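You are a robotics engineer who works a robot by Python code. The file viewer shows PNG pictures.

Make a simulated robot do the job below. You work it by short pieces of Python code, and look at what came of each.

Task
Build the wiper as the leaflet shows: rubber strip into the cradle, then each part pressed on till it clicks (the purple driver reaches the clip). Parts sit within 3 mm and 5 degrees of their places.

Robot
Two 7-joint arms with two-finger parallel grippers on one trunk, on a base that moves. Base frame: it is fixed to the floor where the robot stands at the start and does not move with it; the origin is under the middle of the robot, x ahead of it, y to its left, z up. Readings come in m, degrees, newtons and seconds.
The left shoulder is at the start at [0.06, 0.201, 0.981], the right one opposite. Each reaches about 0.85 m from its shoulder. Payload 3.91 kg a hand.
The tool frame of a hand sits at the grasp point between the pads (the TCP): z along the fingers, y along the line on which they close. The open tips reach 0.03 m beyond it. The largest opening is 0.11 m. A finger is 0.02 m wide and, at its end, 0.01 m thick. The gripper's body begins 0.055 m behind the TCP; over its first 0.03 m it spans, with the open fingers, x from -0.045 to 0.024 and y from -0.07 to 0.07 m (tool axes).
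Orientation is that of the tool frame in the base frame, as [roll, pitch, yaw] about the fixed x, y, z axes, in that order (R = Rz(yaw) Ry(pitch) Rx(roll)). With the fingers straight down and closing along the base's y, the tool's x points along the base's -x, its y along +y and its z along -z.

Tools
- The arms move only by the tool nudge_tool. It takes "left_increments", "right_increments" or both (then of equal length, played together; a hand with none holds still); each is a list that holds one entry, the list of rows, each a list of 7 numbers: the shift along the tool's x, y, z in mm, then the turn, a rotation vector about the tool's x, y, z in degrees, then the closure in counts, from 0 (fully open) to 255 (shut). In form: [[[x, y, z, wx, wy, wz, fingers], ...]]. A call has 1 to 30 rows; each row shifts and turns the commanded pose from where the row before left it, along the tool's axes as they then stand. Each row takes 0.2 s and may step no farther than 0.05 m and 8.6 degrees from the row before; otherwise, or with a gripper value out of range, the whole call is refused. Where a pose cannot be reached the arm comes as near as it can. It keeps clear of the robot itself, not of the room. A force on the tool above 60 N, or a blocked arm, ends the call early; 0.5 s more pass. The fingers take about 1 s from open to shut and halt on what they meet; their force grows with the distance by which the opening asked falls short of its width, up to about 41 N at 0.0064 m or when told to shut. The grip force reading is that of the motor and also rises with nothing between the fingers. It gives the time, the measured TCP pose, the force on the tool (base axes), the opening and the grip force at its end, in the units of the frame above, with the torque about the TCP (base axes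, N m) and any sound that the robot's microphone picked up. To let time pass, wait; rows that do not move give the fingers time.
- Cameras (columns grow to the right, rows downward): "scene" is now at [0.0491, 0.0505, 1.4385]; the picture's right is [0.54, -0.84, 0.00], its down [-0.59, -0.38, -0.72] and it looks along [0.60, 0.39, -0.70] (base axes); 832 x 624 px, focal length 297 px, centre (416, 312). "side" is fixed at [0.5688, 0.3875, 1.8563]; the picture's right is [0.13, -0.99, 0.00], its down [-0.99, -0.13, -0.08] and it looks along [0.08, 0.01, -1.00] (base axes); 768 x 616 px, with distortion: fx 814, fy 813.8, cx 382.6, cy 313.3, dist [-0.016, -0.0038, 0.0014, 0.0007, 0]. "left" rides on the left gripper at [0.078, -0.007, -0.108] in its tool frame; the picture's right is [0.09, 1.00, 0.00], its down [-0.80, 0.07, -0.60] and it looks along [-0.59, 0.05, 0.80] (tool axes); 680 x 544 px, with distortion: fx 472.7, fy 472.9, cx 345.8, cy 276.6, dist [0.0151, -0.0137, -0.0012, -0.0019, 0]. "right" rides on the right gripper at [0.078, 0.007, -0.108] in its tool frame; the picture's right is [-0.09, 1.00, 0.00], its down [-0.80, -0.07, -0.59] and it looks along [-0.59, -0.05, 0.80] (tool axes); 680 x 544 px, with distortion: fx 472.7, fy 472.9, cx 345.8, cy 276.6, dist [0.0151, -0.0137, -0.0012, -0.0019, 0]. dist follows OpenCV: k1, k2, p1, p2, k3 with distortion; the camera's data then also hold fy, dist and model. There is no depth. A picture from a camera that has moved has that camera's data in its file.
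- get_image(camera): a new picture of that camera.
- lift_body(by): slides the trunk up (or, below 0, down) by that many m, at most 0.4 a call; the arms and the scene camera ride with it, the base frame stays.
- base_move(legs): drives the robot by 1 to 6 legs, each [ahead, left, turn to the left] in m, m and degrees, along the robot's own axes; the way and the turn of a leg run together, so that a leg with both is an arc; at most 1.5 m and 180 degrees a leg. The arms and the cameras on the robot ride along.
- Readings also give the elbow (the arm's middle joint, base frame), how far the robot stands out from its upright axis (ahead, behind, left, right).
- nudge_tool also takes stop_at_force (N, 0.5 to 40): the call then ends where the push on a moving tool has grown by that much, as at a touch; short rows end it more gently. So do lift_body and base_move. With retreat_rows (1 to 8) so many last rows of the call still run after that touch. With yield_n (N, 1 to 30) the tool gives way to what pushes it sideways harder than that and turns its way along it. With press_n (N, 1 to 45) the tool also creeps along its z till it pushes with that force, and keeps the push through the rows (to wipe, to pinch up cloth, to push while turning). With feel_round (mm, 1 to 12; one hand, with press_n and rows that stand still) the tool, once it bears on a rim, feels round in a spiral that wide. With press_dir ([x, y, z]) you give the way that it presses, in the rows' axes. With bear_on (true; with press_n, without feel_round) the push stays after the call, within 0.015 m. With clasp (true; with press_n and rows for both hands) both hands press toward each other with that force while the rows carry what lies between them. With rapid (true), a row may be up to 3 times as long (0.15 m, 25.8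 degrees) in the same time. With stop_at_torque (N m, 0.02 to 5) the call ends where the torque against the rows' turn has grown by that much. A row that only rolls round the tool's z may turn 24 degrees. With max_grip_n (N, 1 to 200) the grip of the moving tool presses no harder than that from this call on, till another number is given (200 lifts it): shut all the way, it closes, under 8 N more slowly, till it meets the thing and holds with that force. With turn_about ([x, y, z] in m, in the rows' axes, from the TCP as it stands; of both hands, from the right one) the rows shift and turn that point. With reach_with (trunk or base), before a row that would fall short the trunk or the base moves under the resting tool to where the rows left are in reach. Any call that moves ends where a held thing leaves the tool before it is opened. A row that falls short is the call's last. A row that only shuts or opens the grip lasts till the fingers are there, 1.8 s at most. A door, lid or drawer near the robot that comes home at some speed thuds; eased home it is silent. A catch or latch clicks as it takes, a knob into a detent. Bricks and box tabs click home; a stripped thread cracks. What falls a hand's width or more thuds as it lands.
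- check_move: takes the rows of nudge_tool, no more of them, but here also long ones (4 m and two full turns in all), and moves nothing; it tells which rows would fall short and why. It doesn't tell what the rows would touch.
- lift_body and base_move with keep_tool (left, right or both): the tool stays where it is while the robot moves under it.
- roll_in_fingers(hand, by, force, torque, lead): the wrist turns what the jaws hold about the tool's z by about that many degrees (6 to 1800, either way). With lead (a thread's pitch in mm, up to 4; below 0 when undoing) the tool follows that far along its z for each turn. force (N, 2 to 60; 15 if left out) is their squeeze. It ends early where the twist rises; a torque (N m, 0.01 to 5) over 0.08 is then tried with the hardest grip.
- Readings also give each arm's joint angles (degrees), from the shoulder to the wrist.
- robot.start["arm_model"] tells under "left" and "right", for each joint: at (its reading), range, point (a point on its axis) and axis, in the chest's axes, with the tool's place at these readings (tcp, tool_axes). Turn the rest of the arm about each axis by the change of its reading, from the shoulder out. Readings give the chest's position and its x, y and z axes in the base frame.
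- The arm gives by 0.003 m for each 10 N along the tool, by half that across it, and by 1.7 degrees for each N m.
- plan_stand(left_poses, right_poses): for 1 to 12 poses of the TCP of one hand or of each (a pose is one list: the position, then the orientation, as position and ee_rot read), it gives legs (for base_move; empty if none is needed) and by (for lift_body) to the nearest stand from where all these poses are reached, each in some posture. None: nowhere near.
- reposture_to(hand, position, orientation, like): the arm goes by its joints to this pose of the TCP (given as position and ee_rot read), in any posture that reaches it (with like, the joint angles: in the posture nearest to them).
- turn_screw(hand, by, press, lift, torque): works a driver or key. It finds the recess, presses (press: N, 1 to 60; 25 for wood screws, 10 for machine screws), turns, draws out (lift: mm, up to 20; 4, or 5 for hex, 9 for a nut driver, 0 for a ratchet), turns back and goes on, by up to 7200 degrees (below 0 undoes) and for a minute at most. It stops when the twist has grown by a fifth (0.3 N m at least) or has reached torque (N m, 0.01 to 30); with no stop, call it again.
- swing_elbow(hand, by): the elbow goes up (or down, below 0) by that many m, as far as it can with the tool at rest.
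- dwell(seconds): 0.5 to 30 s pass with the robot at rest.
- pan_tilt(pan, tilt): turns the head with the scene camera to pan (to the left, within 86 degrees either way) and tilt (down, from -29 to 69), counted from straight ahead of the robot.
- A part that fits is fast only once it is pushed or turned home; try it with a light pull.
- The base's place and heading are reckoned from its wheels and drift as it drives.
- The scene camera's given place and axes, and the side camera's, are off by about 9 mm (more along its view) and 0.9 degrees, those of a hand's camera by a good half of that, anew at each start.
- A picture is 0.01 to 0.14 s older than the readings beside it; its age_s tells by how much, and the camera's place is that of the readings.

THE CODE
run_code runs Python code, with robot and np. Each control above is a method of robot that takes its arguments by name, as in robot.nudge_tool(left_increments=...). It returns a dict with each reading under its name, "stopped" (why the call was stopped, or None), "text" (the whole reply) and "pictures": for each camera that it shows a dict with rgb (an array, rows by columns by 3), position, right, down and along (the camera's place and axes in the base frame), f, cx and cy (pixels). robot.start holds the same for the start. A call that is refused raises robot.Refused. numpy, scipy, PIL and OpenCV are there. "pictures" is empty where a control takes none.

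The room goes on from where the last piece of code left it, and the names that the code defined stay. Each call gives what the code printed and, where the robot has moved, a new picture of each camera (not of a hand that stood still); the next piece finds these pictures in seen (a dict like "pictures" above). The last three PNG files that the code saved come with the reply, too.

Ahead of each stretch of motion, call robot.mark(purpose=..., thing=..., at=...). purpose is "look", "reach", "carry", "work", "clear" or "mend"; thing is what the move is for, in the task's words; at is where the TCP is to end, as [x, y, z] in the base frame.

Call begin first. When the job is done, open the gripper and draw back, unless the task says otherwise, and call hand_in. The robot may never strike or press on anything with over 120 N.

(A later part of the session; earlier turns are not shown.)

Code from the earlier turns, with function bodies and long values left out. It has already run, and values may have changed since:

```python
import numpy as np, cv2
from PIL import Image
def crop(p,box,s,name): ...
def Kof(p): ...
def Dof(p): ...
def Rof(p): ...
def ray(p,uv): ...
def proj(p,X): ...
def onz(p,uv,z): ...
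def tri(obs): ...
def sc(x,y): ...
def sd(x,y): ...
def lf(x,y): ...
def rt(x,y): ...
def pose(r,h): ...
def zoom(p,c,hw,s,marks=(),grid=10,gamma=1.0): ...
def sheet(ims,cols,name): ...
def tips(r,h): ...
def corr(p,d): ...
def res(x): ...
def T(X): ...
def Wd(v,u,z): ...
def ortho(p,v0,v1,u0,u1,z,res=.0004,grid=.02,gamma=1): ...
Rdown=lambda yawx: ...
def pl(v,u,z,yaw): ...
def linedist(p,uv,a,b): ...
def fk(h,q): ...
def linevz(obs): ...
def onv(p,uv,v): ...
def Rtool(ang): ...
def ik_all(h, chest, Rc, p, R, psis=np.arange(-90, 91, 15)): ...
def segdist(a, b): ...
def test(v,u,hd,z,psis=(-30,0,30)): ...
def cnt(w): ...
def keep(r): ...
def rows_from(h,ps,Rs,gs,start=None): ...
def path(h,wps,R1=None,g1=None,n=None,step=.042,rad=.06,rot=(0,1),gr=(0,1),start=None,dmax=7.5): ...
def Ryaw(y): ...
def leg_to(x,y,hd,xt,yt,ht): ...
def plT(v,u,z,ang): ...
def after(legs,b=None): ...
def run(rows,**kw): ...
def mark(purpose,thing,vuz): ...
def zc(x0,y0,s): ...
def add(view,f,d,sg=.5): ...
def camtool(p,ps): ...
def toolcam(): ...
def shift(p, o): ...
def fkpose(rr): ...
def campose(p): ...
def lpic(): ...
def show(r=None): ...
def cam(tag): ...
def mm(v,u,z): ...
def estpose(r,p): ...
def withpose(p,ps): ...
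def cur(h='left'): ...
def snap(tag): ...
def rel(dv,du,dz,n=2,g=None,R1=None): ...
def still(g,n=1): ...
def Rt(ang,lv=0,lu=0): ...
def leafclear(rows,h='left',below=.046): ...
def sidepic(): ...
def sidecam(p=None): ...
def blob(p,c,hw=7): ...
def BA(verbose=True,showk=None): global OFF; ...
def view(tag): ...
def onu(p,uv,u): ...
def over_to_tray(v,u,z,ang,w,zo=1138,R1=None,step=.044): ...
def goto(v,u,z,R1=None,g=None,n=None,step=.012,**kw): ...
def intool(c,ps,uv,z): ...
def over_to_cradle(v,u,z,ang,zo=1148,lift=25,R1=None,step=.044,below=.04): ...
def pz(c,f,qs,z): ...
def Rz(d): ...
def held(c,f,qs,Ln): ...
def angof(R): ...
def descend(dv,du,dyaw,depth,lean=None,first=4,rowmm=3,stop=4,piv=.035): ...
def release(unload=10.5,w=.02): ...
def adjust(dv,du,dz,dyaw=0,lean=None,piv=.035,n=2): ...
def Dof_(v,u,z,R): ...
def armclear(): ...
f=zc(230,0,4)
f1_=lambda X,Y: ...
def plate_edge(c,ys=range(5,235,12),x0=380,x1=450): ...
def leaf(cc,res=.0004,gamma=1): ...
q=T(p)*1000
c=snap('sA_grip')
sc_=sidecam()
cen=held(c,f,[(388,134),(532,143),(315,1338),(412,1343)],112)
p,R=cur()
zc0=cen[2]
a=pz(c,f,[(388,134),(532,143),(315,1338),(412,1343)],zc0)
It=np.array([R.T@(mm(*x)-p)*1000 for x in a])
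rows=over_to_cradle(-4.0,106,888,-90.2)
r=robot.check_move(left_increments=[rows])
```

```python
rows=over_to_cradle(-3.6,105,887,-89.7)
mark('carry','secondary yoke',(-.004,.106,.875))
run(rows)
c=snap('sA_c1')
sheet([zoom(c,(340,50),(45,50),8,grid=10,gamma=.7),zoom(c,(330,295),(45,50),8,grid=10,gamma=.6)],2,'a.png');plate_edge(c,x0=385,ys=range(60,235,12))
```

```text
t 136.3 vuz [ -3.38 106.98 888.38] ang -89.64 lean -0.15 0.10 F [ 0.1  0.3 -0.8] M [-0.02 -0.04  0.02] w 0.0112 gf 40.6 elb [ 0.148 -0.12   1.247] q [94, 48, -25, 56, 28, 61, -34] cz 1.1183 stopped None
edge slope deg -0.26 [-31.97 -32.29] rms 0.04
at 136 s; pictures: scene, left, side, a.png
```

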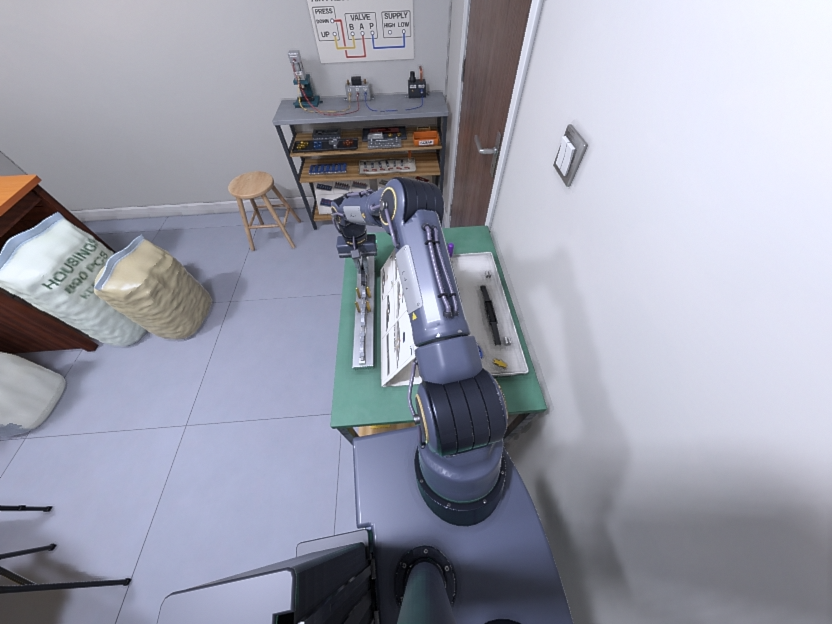

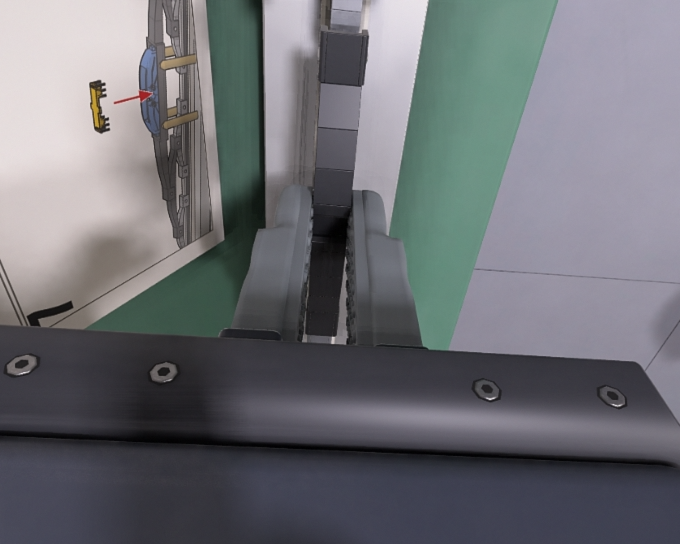

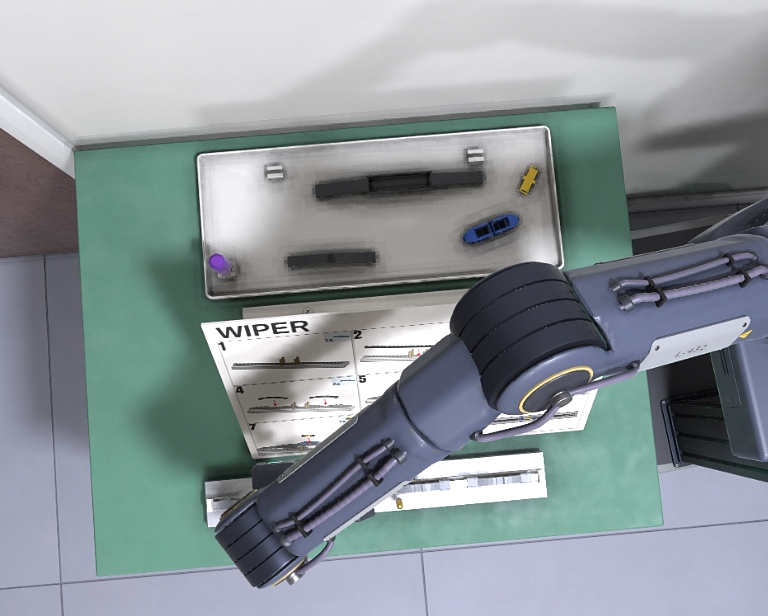

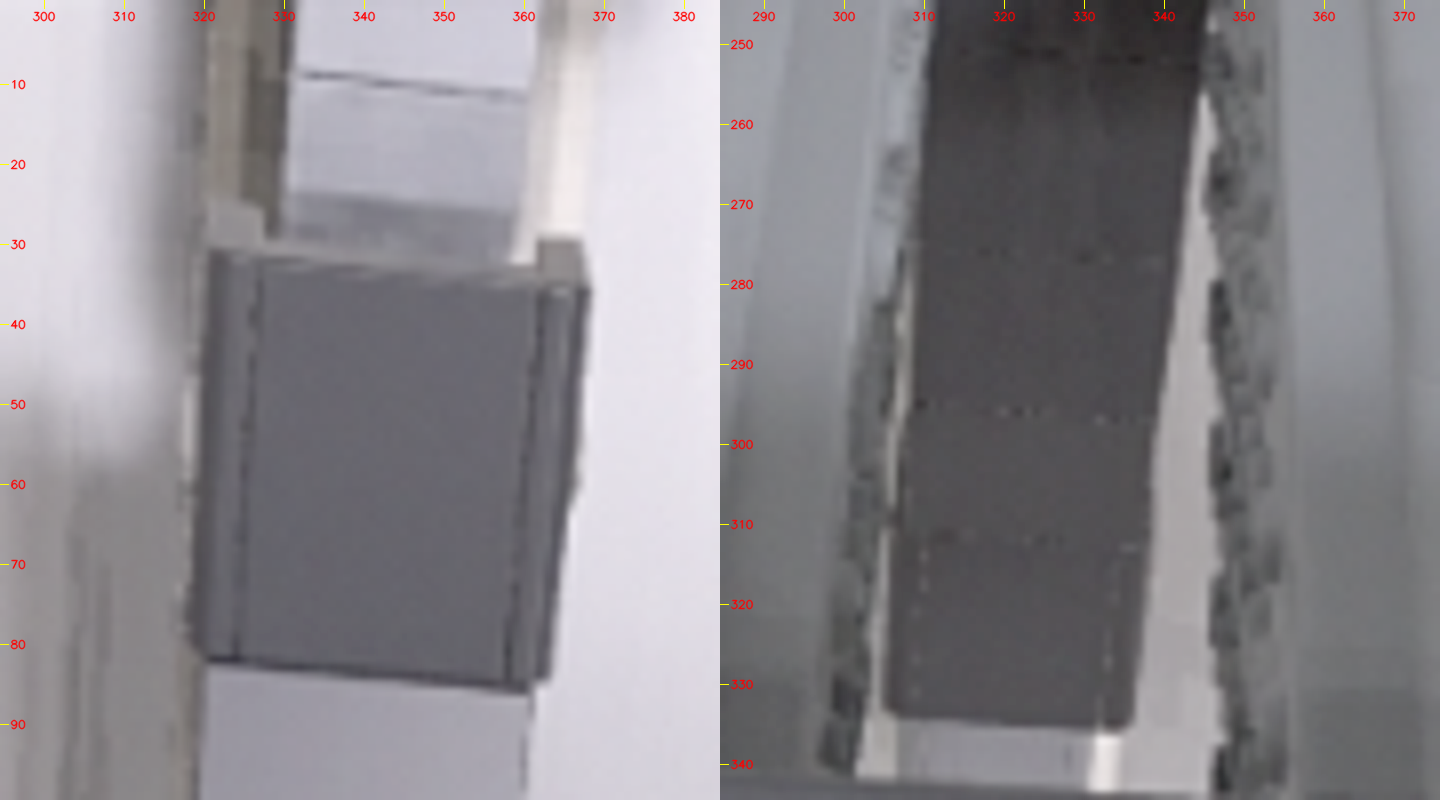

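```python
fN=zc(295,0,8);fF=zc(285,245,8)
def sec_held(c):
    p,R=cur();return np.array([T(p+R@x/1000)*1000 for x in It])
a=sec_held(c);print('held near',a[:2].mean(0).round(2),'far',a[2:].mean(0).round(2))
print('pic near',pz(c,fN,[(260,265),(540,283)],a[0,2]).round(2),'pic far',pz(c,fF,[(198,715),(385,722)],a[2,2]).round(2))
print('cheek bottoms',pz(c,fN,[(262,207),(537,240)],a[0,2]-9).round(2))
print('near yoke',pz(c,fN,[(293,75),(530,98)],843.6).round(2),pz(c,fN,[(287,192),(520,212)],844).round(2))
print('far yoke',pz(c,fF,[(177,750),(370,755)],840).round(2))
```

```text
held near [ -3.24  50.61 861.27] far [ -3.64 162.61 860.8 ]
pic near [[  1.46  50.7  861.25]
 [ -7.92  50.35 861.25]] pic far [[  0.94 162.59 860.78]
 [ -8.67 162.27 860.78]]
cheek bottoms [[  1.59  50.45 852.25]
 [ -8.17  50.57 852.25]]
near yoke [[  0.84  47.48 843.6 ]
 [ -7.88  47.39 843.6 ]] [[  0.78  51.23 844.  ]
 [ -7.9   51.07 844.  ]]
far yoke [[  2.15 185.72 840.  ]
 [ -9.3  185.17 840.  ]]
at 136 s; pictures: none, as the robot has not moved
```

```python
r=run(rel(-.15,-.4,-11,n=5),stop_at_force=4)
c=snap('sA_c2')
sheet([zoom(c,(340,50),(45,50),8,grid=10,gamma=.7),zoom(c,(330,295),(45,50),8,grid=10,gamma=.6)],2,'a.png');plate_edge(c,x0=385,ys=range(60,235,12))
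a=sec_held(c);print('held near',a[:2].mean(0).round(2),'far',a[2:].mean(0).round(2))
```

```text
t 137.6 vuz [ -3.29 106.58 876.36] ang -89.62 lean -0.23 0.05 F [ 0.1 -0.2  0.1] M [ 0.01  0.03 -0.02] w 0.0112 gf 41.4 elb [ 0.149 -0.122  1.238] q [94, 49, -25, 56, 28, 60, -34] cz 1.1183 stopped None
edge slope deg -0.38 [-32.64 -33.1 ] rms 0.04
held near [ -3.17  50.18 849.3 ] far [ -3.62 162.18 848.73]
at 138 s; pictures: scene, left, side, a.png
```

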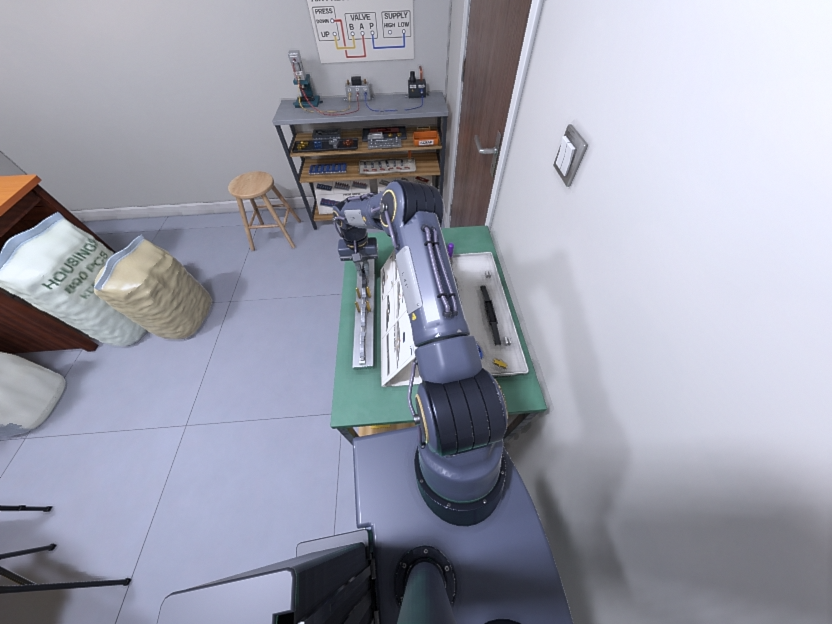

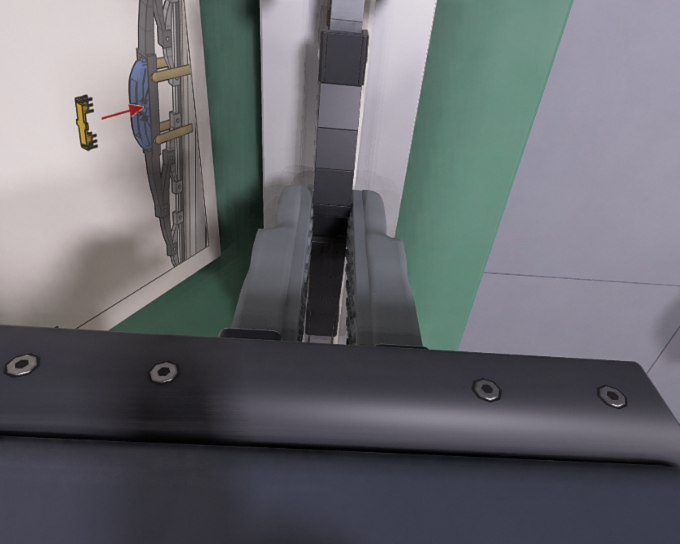

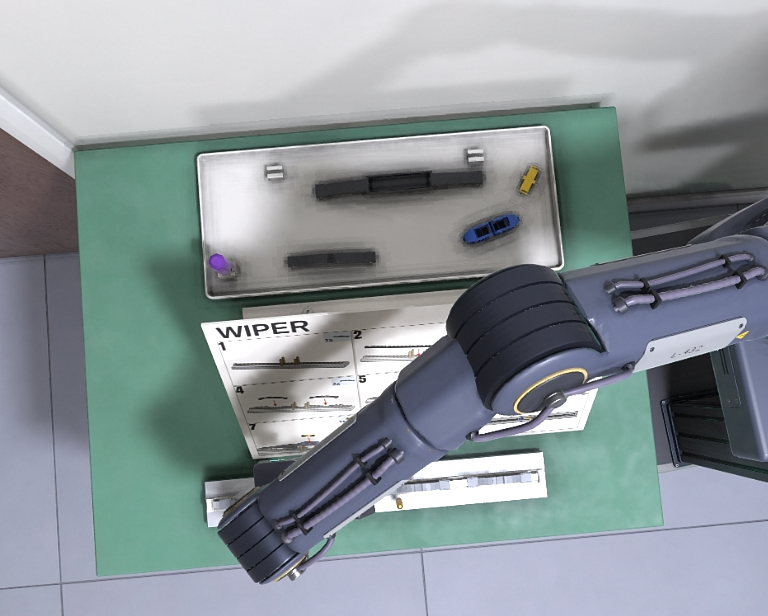

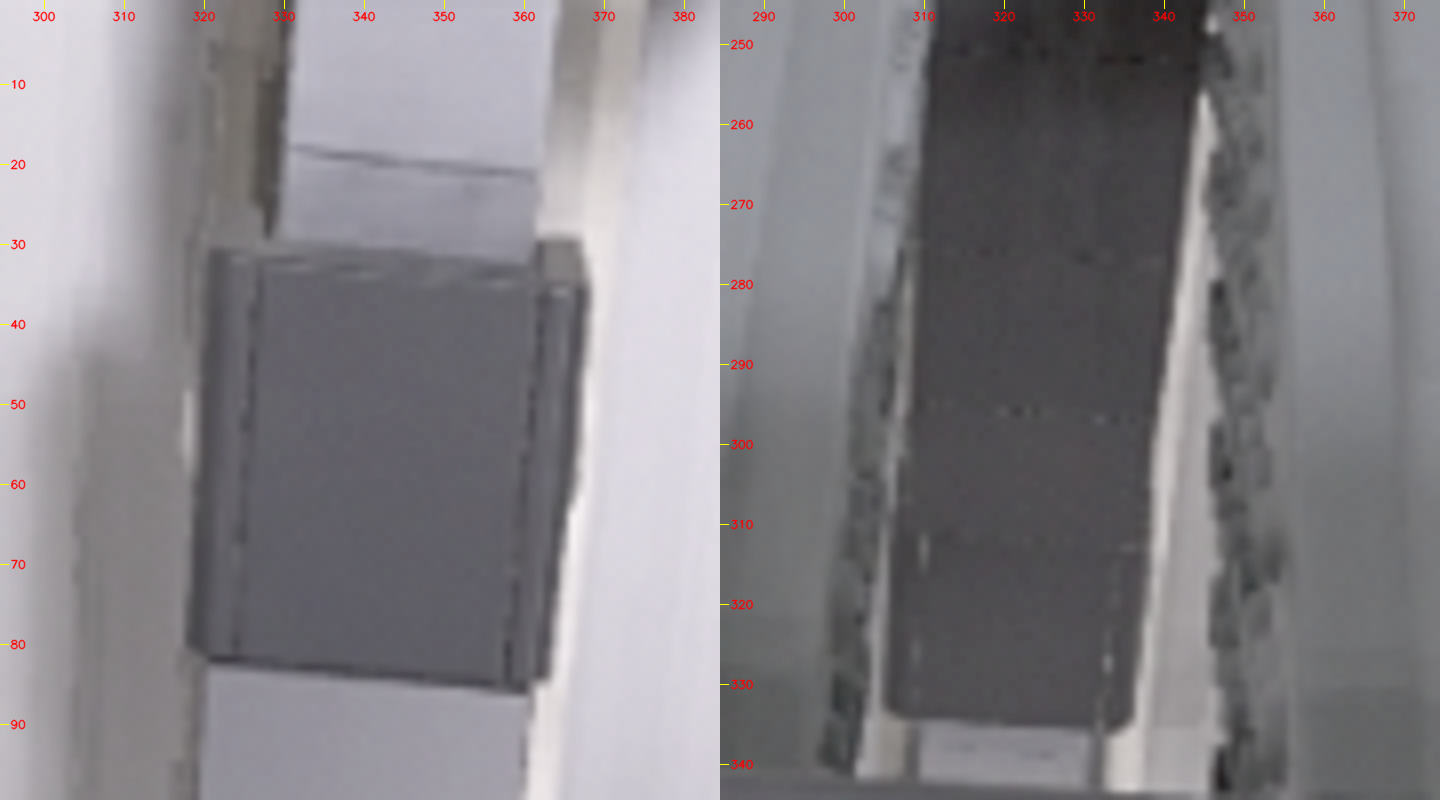

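```python
mark('work','secondary yoke',(-.0035,.1065,.874))
r=run(still(255,7),press_n=20)
c=snap('sA_c3')
sheet([zoom(c,(340,50),(45,50),8,grid=10,gamma=.7),zoom(c,(330,295),(45,50),8,grid=10,gamma=.6)],2,'a.png')
a=sec_held(c);print('held near',a[:2].mean(0).round(2),'far',a[2:].mean(0).round(2))
```

```text
t 139.2 vuz [ -4.01 106.3  873.35] ang -89.72 lean -0.31 0.36 F [ 1.  -2.2 19.8] M [-0.09  0.    0.03] w 0.0112 gf 41.0 elb [ 0.147 -0.119  1.237] q [94, 50, -24, 56, 28, 59, -34] cz 1.119 stopped None
   >> heard: snap
held near [ -4.02  50.05 845.98] far [ -4.28 162.05 846.02]
at 139 s; pictures: scene, side, a.png
```

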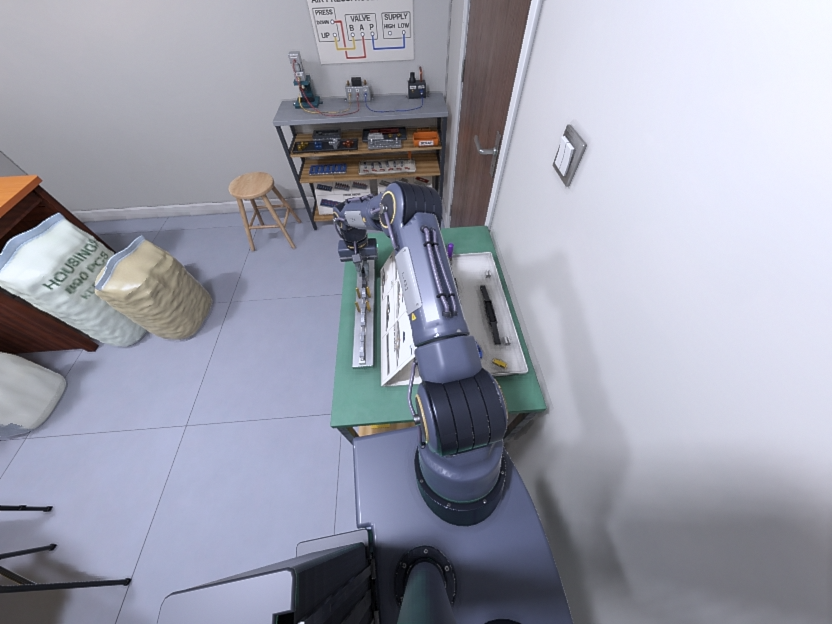

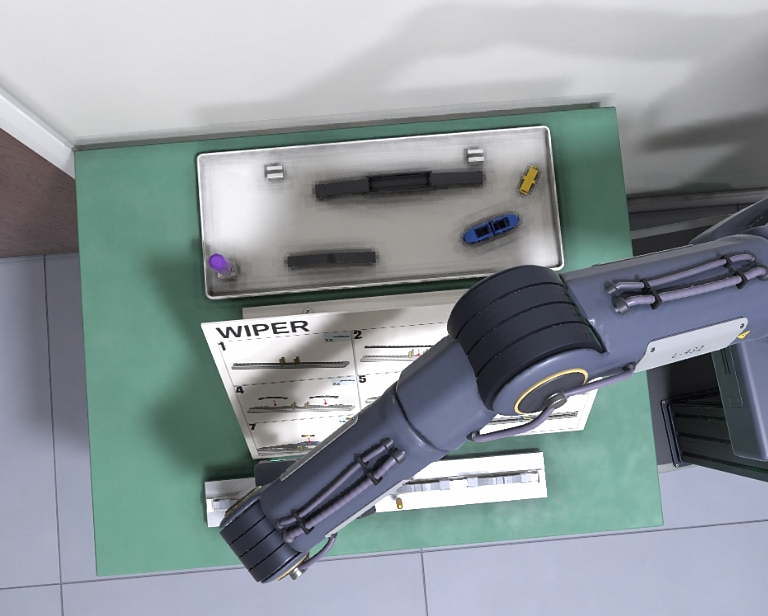

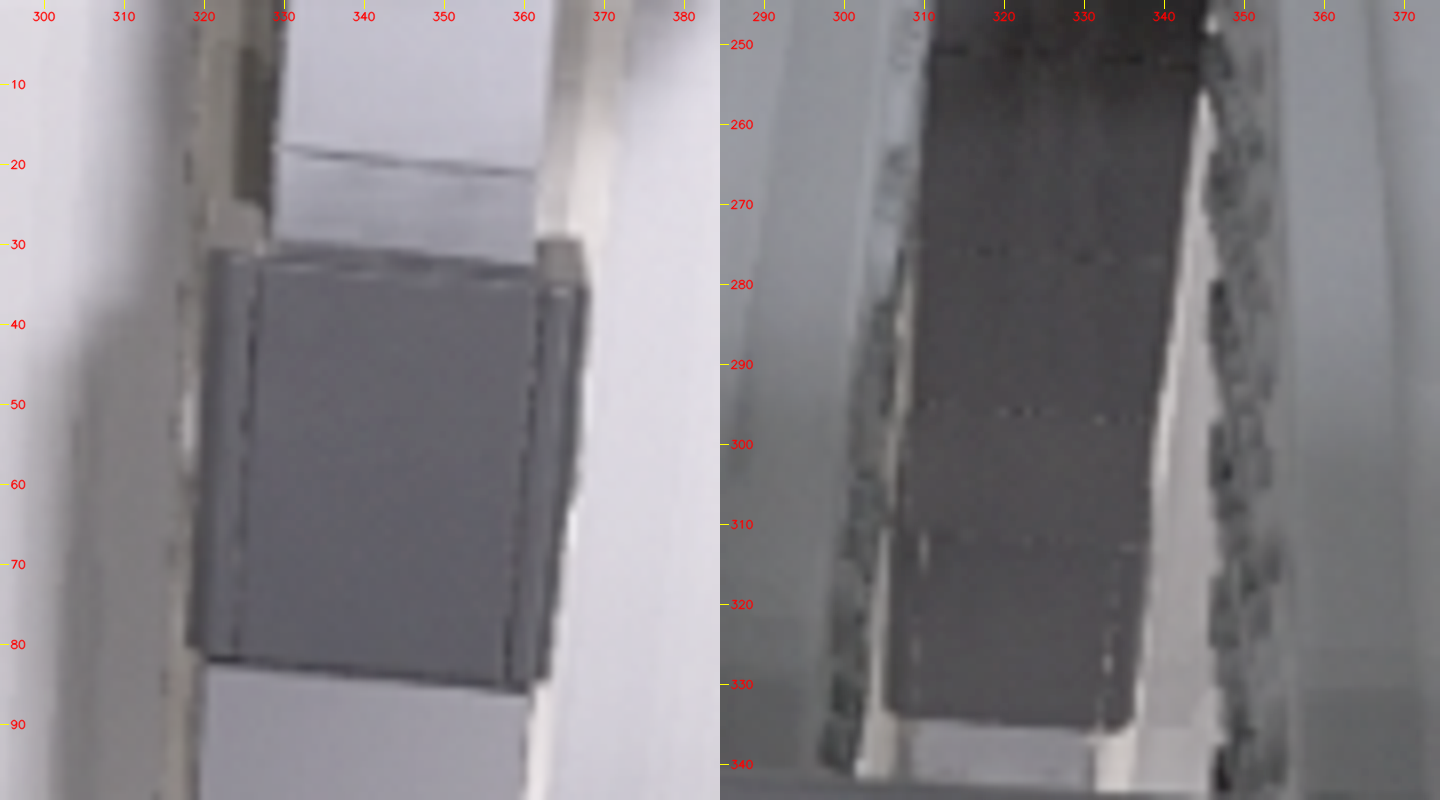

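```python
ims=[]
for t in ['sA_h','sA_pre','y2_h','y3_h']:
    ims.append(ortho(cam(t),.27,.315,-.03,.105,.814,res=.00016,grid=.01,gamma=.6))
ims.append(ortho(sidecam(),.27,.315,-.03,.105,.814,res=.00016,grid=.01,gamma=.6))
ims.append(ortho(cam('st_hover'),.27,.315,-.03,.105,.814,res=.00016,grid=.01,gamma=.6))
sheet(ims,2,'a.png')
```

```text
at 139 s; pictures: a.png
```

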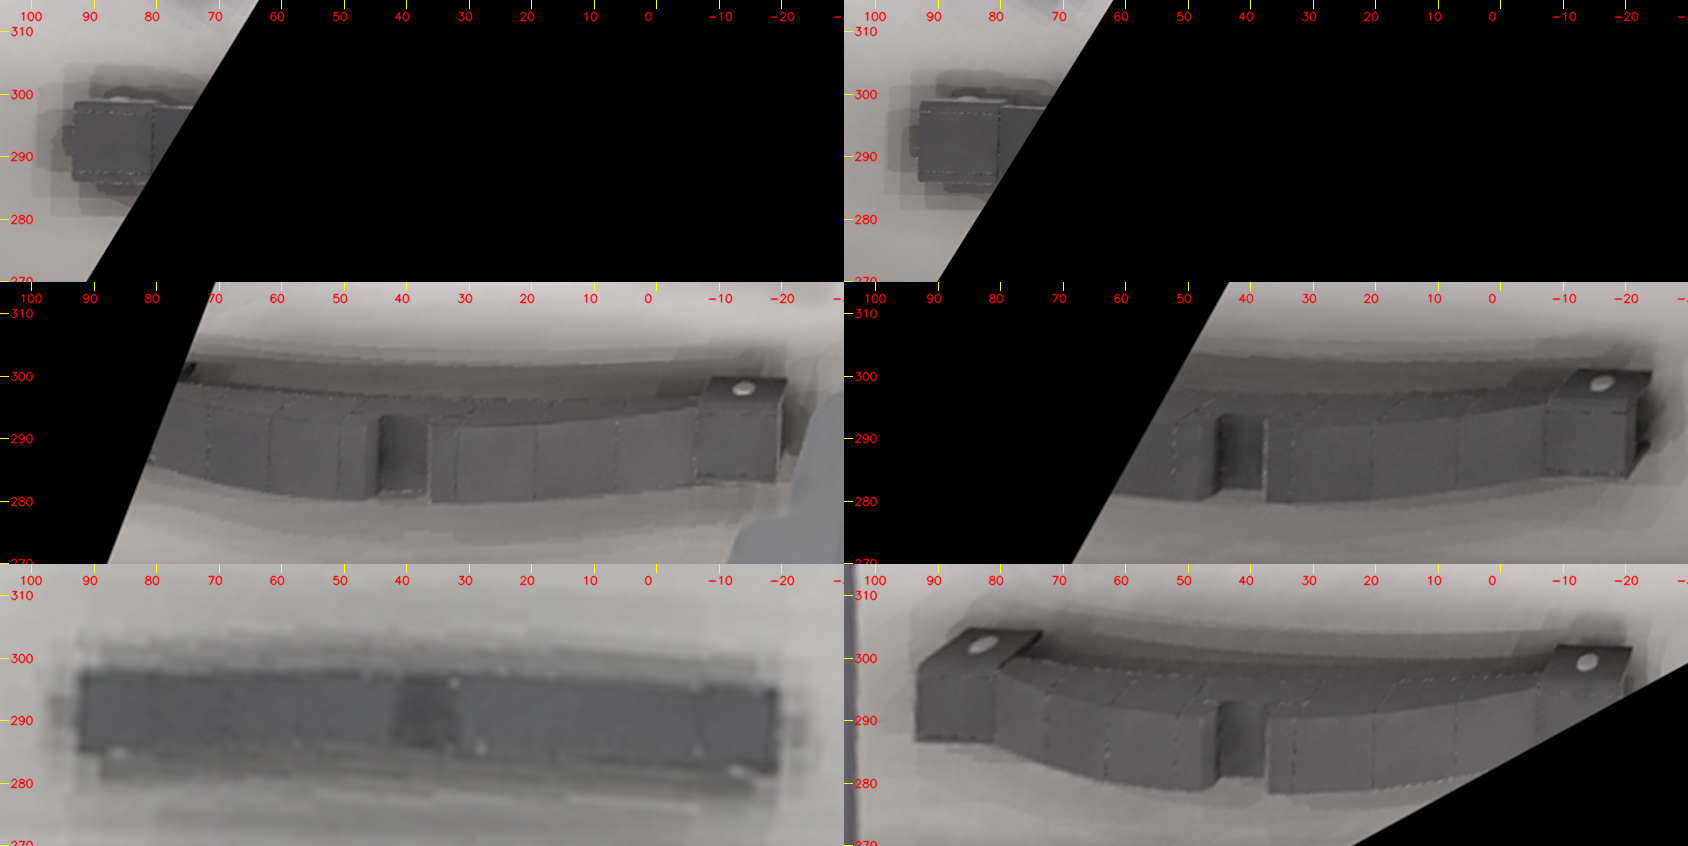

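```python
mark('clear','secondary yoke',(-.004,.106,.915))
release(10.3,w=.022)
q=T(cur()[0])*1000
rows=path('left',[mm(q[0],q[1],915),mm(95,85,1138),mm(325,45,1138),mm(291.3,36.7,915),mm(291,36.7,870)],Rt(-91.55),cnt(.03),rad=[.08,.08,.08,.03],step=.044,rot=(.12,.8),gr=(.1,.7))
lc=leafclear(rows,below=.031);print(len(rows),lc);r=robot.check_move(left_increments=[rows]);print(r['text'])
if r['text'].startswith('every') and lc>.03:
    mark('reach','secondary yoke',(.291,.0367,.841))
    run(rows);armclear()
    c=snap('sB_h')
    Image.fromarray(ortho(c,.26,.32,-.03,.105,.814,res=.00012,grid=.01,gamma=.6)).save('a.png')
```

```text
t 140.5 vuz [ -3.04 107.22 874.22] ang -89.69 lean -0.28 -0.29 F [ 0.8 -0.5 -0.5] M [-0.02 -0.03  0.  ] w 0.0212 gf 0.1 elb [ 0.149 -0.117  1.237] q [94, 50, -25, 56, 28, 60, -33] cz 1.1185 stopped None
19 0.039
every row is in reach
t 144.9 vuz [291.98  33.76 870.89] ang -91.55 lean 0.09 0.39 F [0.7 0.7 0.8] M [-0.   -0.02 -0.02] w 0.0294 gf 0.0 elb [ 0.278 -0.166  1.315] q [59, 36, -20, 86, 10, 39, 3] cz 1.1184 stopped None
upper 0.142 fore 0.092 psi -7 D 0.475
at 145 s; pictures: scene, left, side, a.png
```

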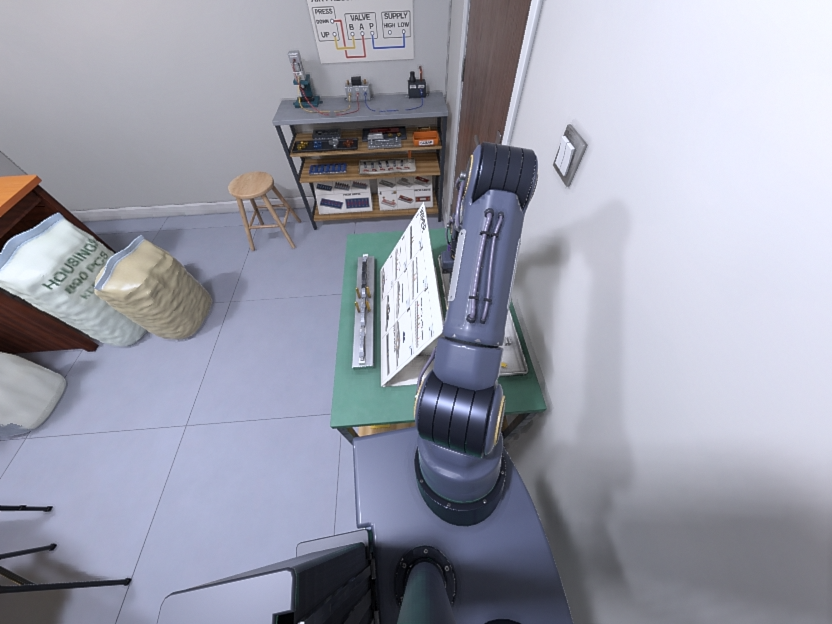

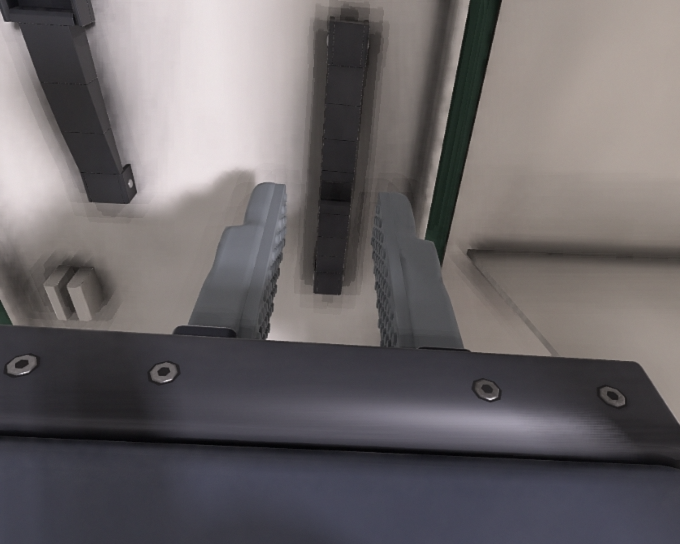

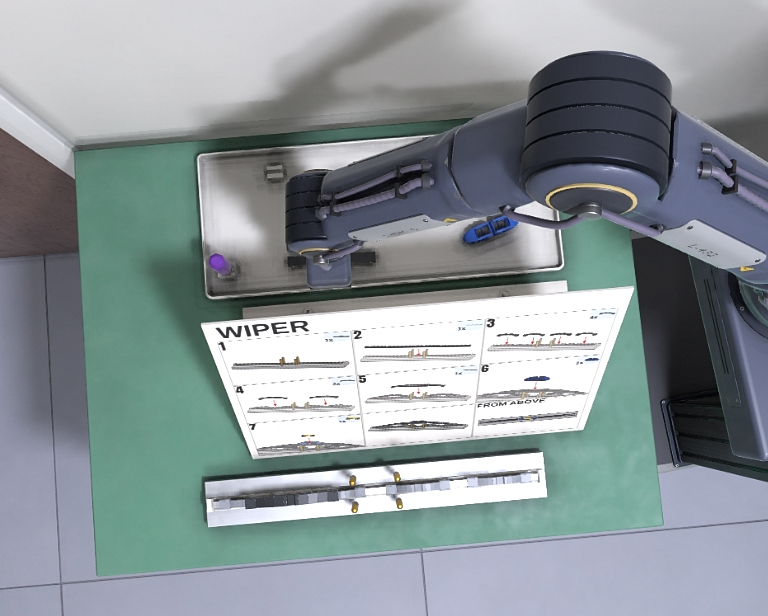

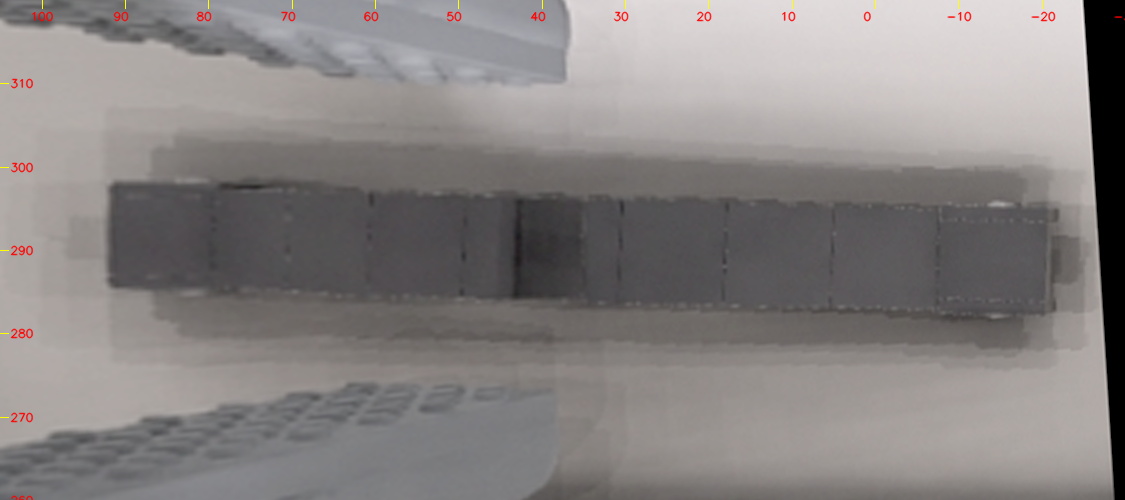

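```python
r=descend(-1.2,1.4,0,29.7,first=10,rowmm=5)
if not r['stopped']:
    run(still(255,1))
c=snap('sB_grip')
Image.fromarray(zoom(c,(340,172),(110,172),4,grid=20,gamma=.5)).save('a.png')
```

```text
t 146.5 vuz [290.79  37.01 840.51] ang -91.52 lean 0.11 0.43 F [ 0.5 -0.4  0.5] M [ 0.01 -0.01  0.01] w 0.0294 gf 0.1 elb [ 0.28  -0.155  1.294] q [60, 40, -19, 85, 11, 37, 2] cz 1.1184 stopped None
t 147.3 vuz [289.9   37.41 841.07] ang -91.57 lean 0.01 0.40 F [-0.  -0.9 -0.1] M [ 0.02 -0.    0.  ] w 0.0116 gf 40.6 elb [ 0.28  -0.155  1.294] q [60, 40, -19, 85, 11, 37, 2] cz 1.1184 stopped None
at 147 s; pictures: scene, left, side, a.png
```

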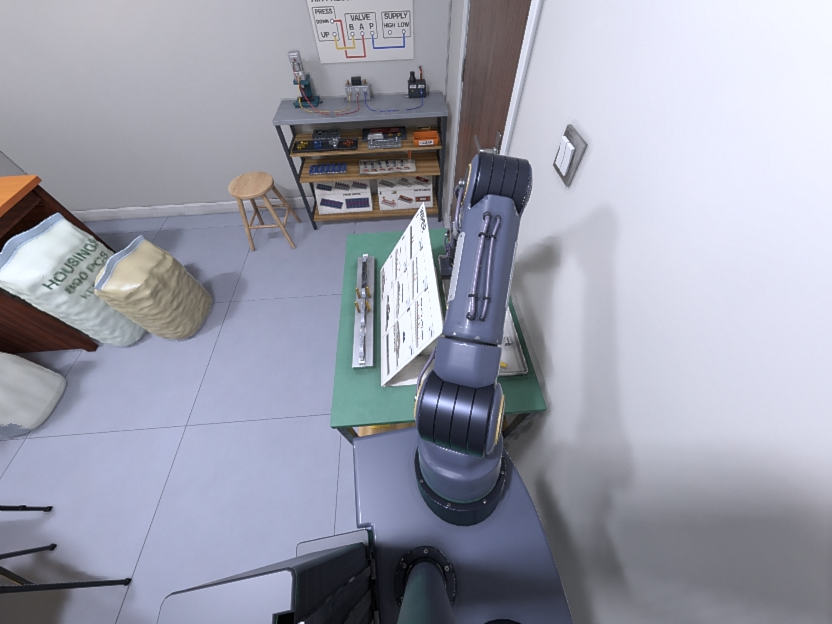

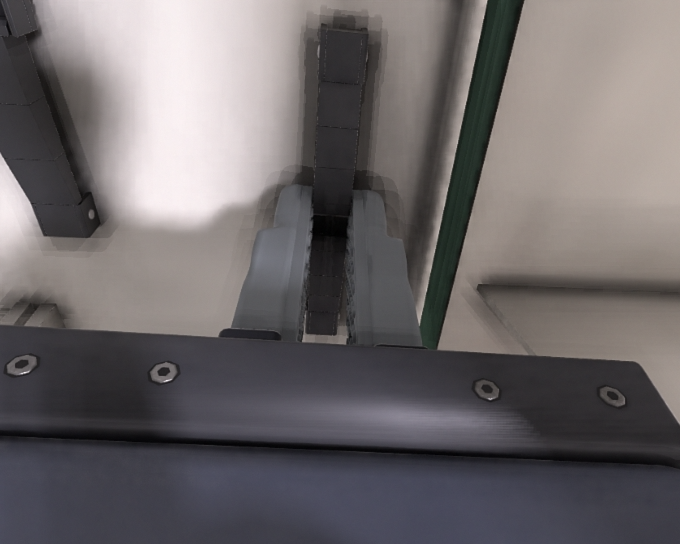

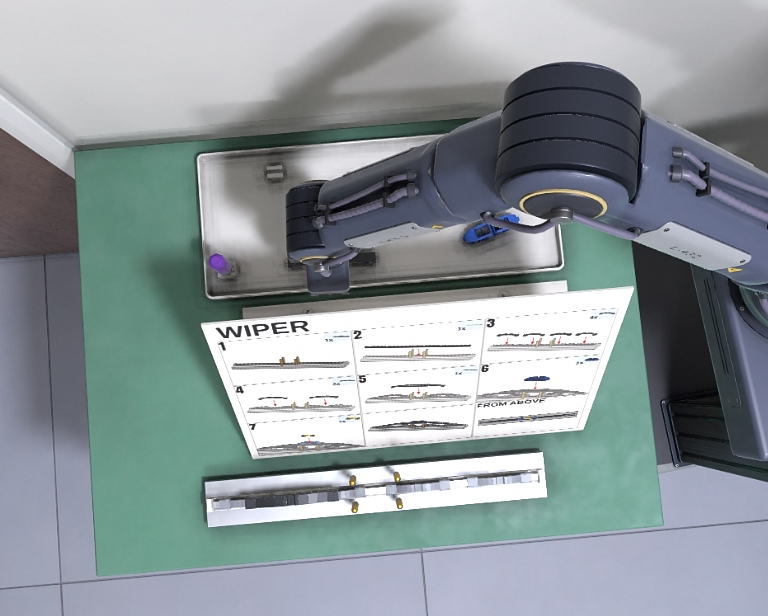

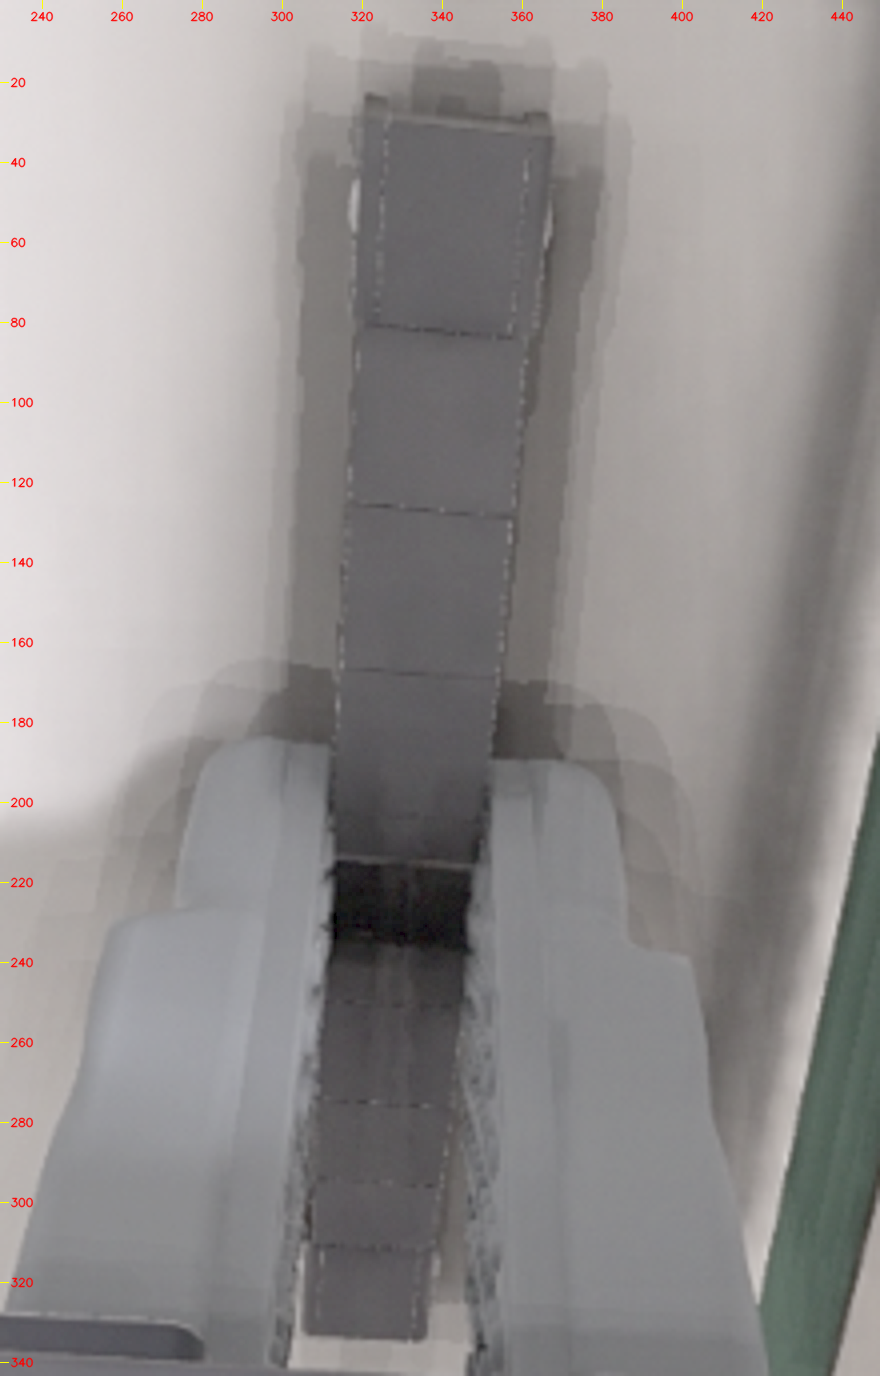

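```python
qs=[(388,122),(528,133),(319,1335),(412,1339)]
cen=held(c,f,qs,112);p,R=cur();a=pz(c,f,qs,cen[2])
It=np.array([R.T@(mm(*x)-p)*1000 for x in a]);print('centre in tool',It.mean(0).round(2),'skew deg',np.degrees((It[:2,1].mean()-It[2:,1].mean())/112).round(2))
q=T(p)*1000
rows=path('left',[mm(q[0],q[1],q[2]+25),mm(320,30,1148),mm(95,-25,1148),mm(-3.2,-97.8,942),mm(-3.2,-97.8,886.5)],Rt(-89.8,0,.3),rad=[.012,.08,.08,.04],step=.044,rot=(.18,.85))
lc=leafclear(rows,below=.038);print(len(rows),lc);r=robot.check_move(left_increments=[rows]);print(r['text'])
if r['text'].startswith('every') and lc>.028:
    mark('carry','secondary yoke',(-.003,-.098,.874))
    run(rows)
    c=snap('sB_c1')
    sheet([zoom(c,(340,50),(45,50),8,grid=10,gamma=.7),zoom(c,(330,295),(45,50),8,grid=10,gamma=.6)],2,'a.png');plate_edge(c,x0=385,ys=range(60,235,12))
    a=sec_held(c);print('held near',a[:2].mean(0).round(2),'far',a[2:].mean(0).round(2))
```

```text
held z 814.0 (tool 27.1) centre [289.89  36.48 813.97] near [288.39 -19.5  813.97] far [291.39  92.46 813.97] widths 9.3 9.5
centre in tool [ 1.12 -0.02 27.1 ] skew deg -0.03
20 0.042
every row is in reach
t 151.8 vuz [ -2.65 -98.55 885.93] ang -89.69 lean 0.10 0.15 F [ 0.4 -0.3  0.1] M [ 0.01 -0.03 -0.01] w 0.0116 gf 40.7 elb [ 0.172 -0.177  1.339] q [90, 30, -34, 107, 44, 38, -67] cz 1.1195 stopped None
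edge slope deg -0.19 [-31.8  -32.02] rms 0.04
held near [  -2.24 -155.6   859.07] far [ -2.91 -43.6  858.58]
at 152 s; pictures: scene, left, side, a.png
```

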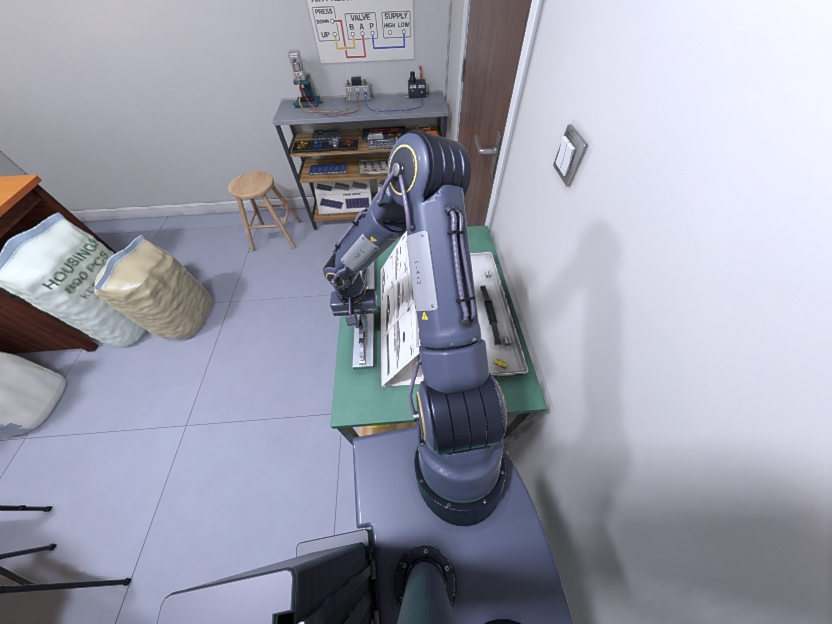

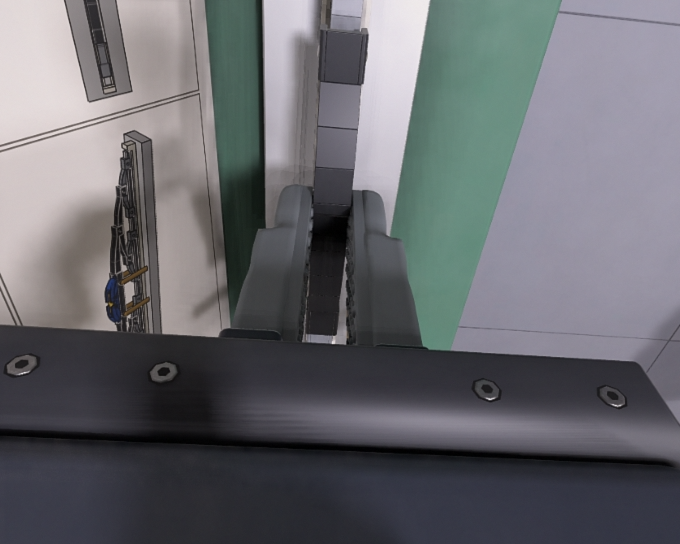

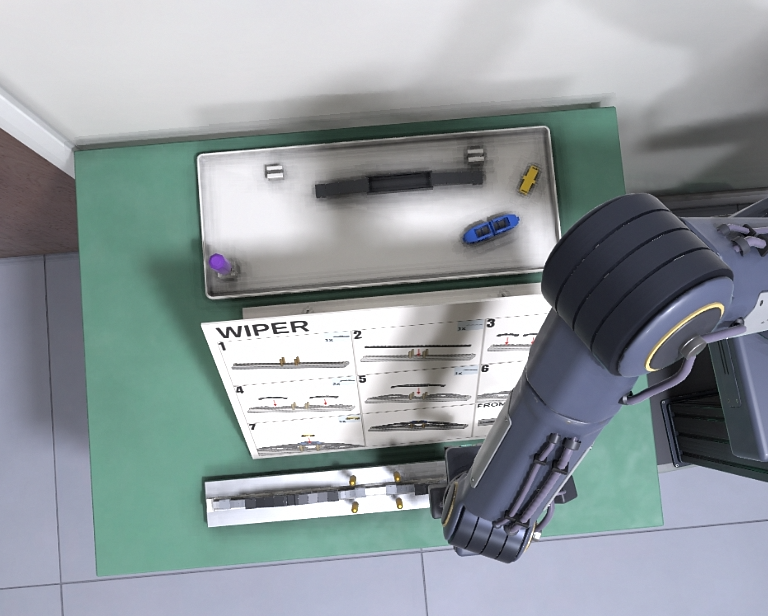

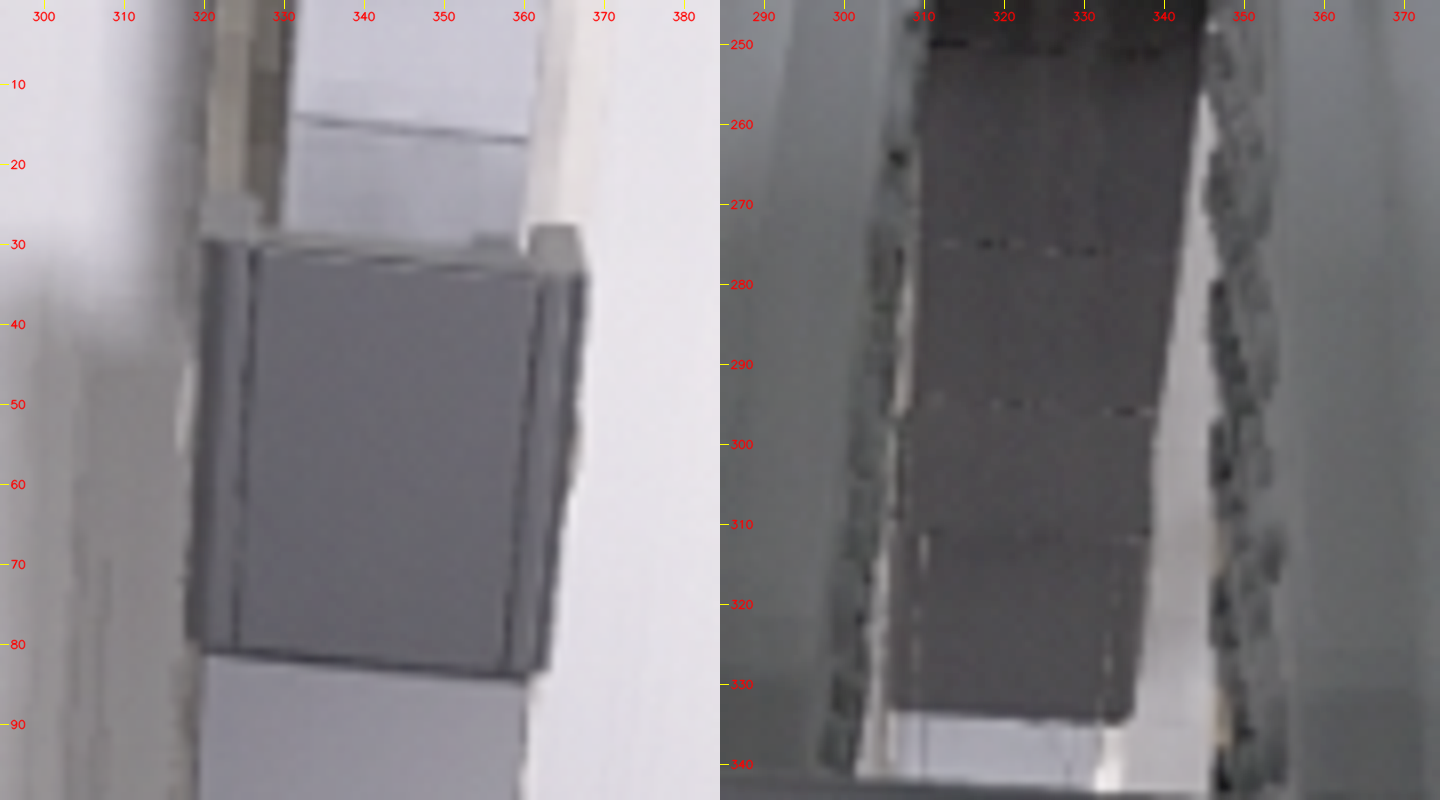

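```python
print('pic near',pz(c,fN,[(255,253),(540,275)],a[0,2]).round(2),'pic far',pz(c,fF,[(198,710),(385,718)],a[2,2]).round(2))
print('cheek bottoms',pz(c,fN,[(260,197),(531,227)],a[0,2]-9).round(2))
print('near yoke',pz(c,fN,[(292,116),(530,140)],843.6).round(2))
print('far yoke inner lines',pz(c,fF,[(203,745),(345,750)],838).round(2),'outer',pz(c,fF,[(172,745),(378,750)],838).round(2))
```

```text
pic near [[   2.44 -155.22  859.08]
 [  -7.07 -155.46  859.08]] pic far [[  1.86 -43.47 858.59]
 [ -7.72 -43.75 858.59]]
cheek bottoms [[   2.52 -155.41  850.08]
 [  -7.06 -155.38  850.08]]
near yoke [[   1.63 -157.07  843.6 ]
 [  -7.04 -157.12  843.6 ]]
far yoke inner lines [[  1.65 -20.69 838.  ]
 [ -6.75 -21.02 838.  ]] outer [[  3.48 -20.53 838.  ]
 [ -8.7  -21.19 838.  ]]
at 152 s; pictures: none, as the robot has not moved
```

```python
p,R=cur()
r=run(rel(-.15,.55,-9.3,n=5,R1=Rz(-.2)@R),stop_at_force=4)
c=snap('sB_c2')
sheet([zoom(c,(340,50),(45,50),8,grid=10,gamma=.7),zoom(c,(330,295),(45,50),8,grid=10,gamma=.6)],2,'a.png')
a=sec_held(c);print('held near',a[:2].mean(0).round(2),'far',a[2:].mean(0).round(2))
```

```text
t 153.0 vuz [ -3.41 -97.74 875.84] ang -90.03 lean 0.06 0.00 F [-0.7 -0.  -0.8] M [ 0.01 -0.06  0.01] w 0.0116 gf 41.0 elb [ 0.168 -0.17   1.329] q [91, 31, -33, 106, 46, 37, -68] cz 1.1195 stopped None
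held near [  -3.37 -154.86  849.13] far [ -3.36 -42.86 848.36]
at 153 s; pictures: scene, left, side, a.png
```

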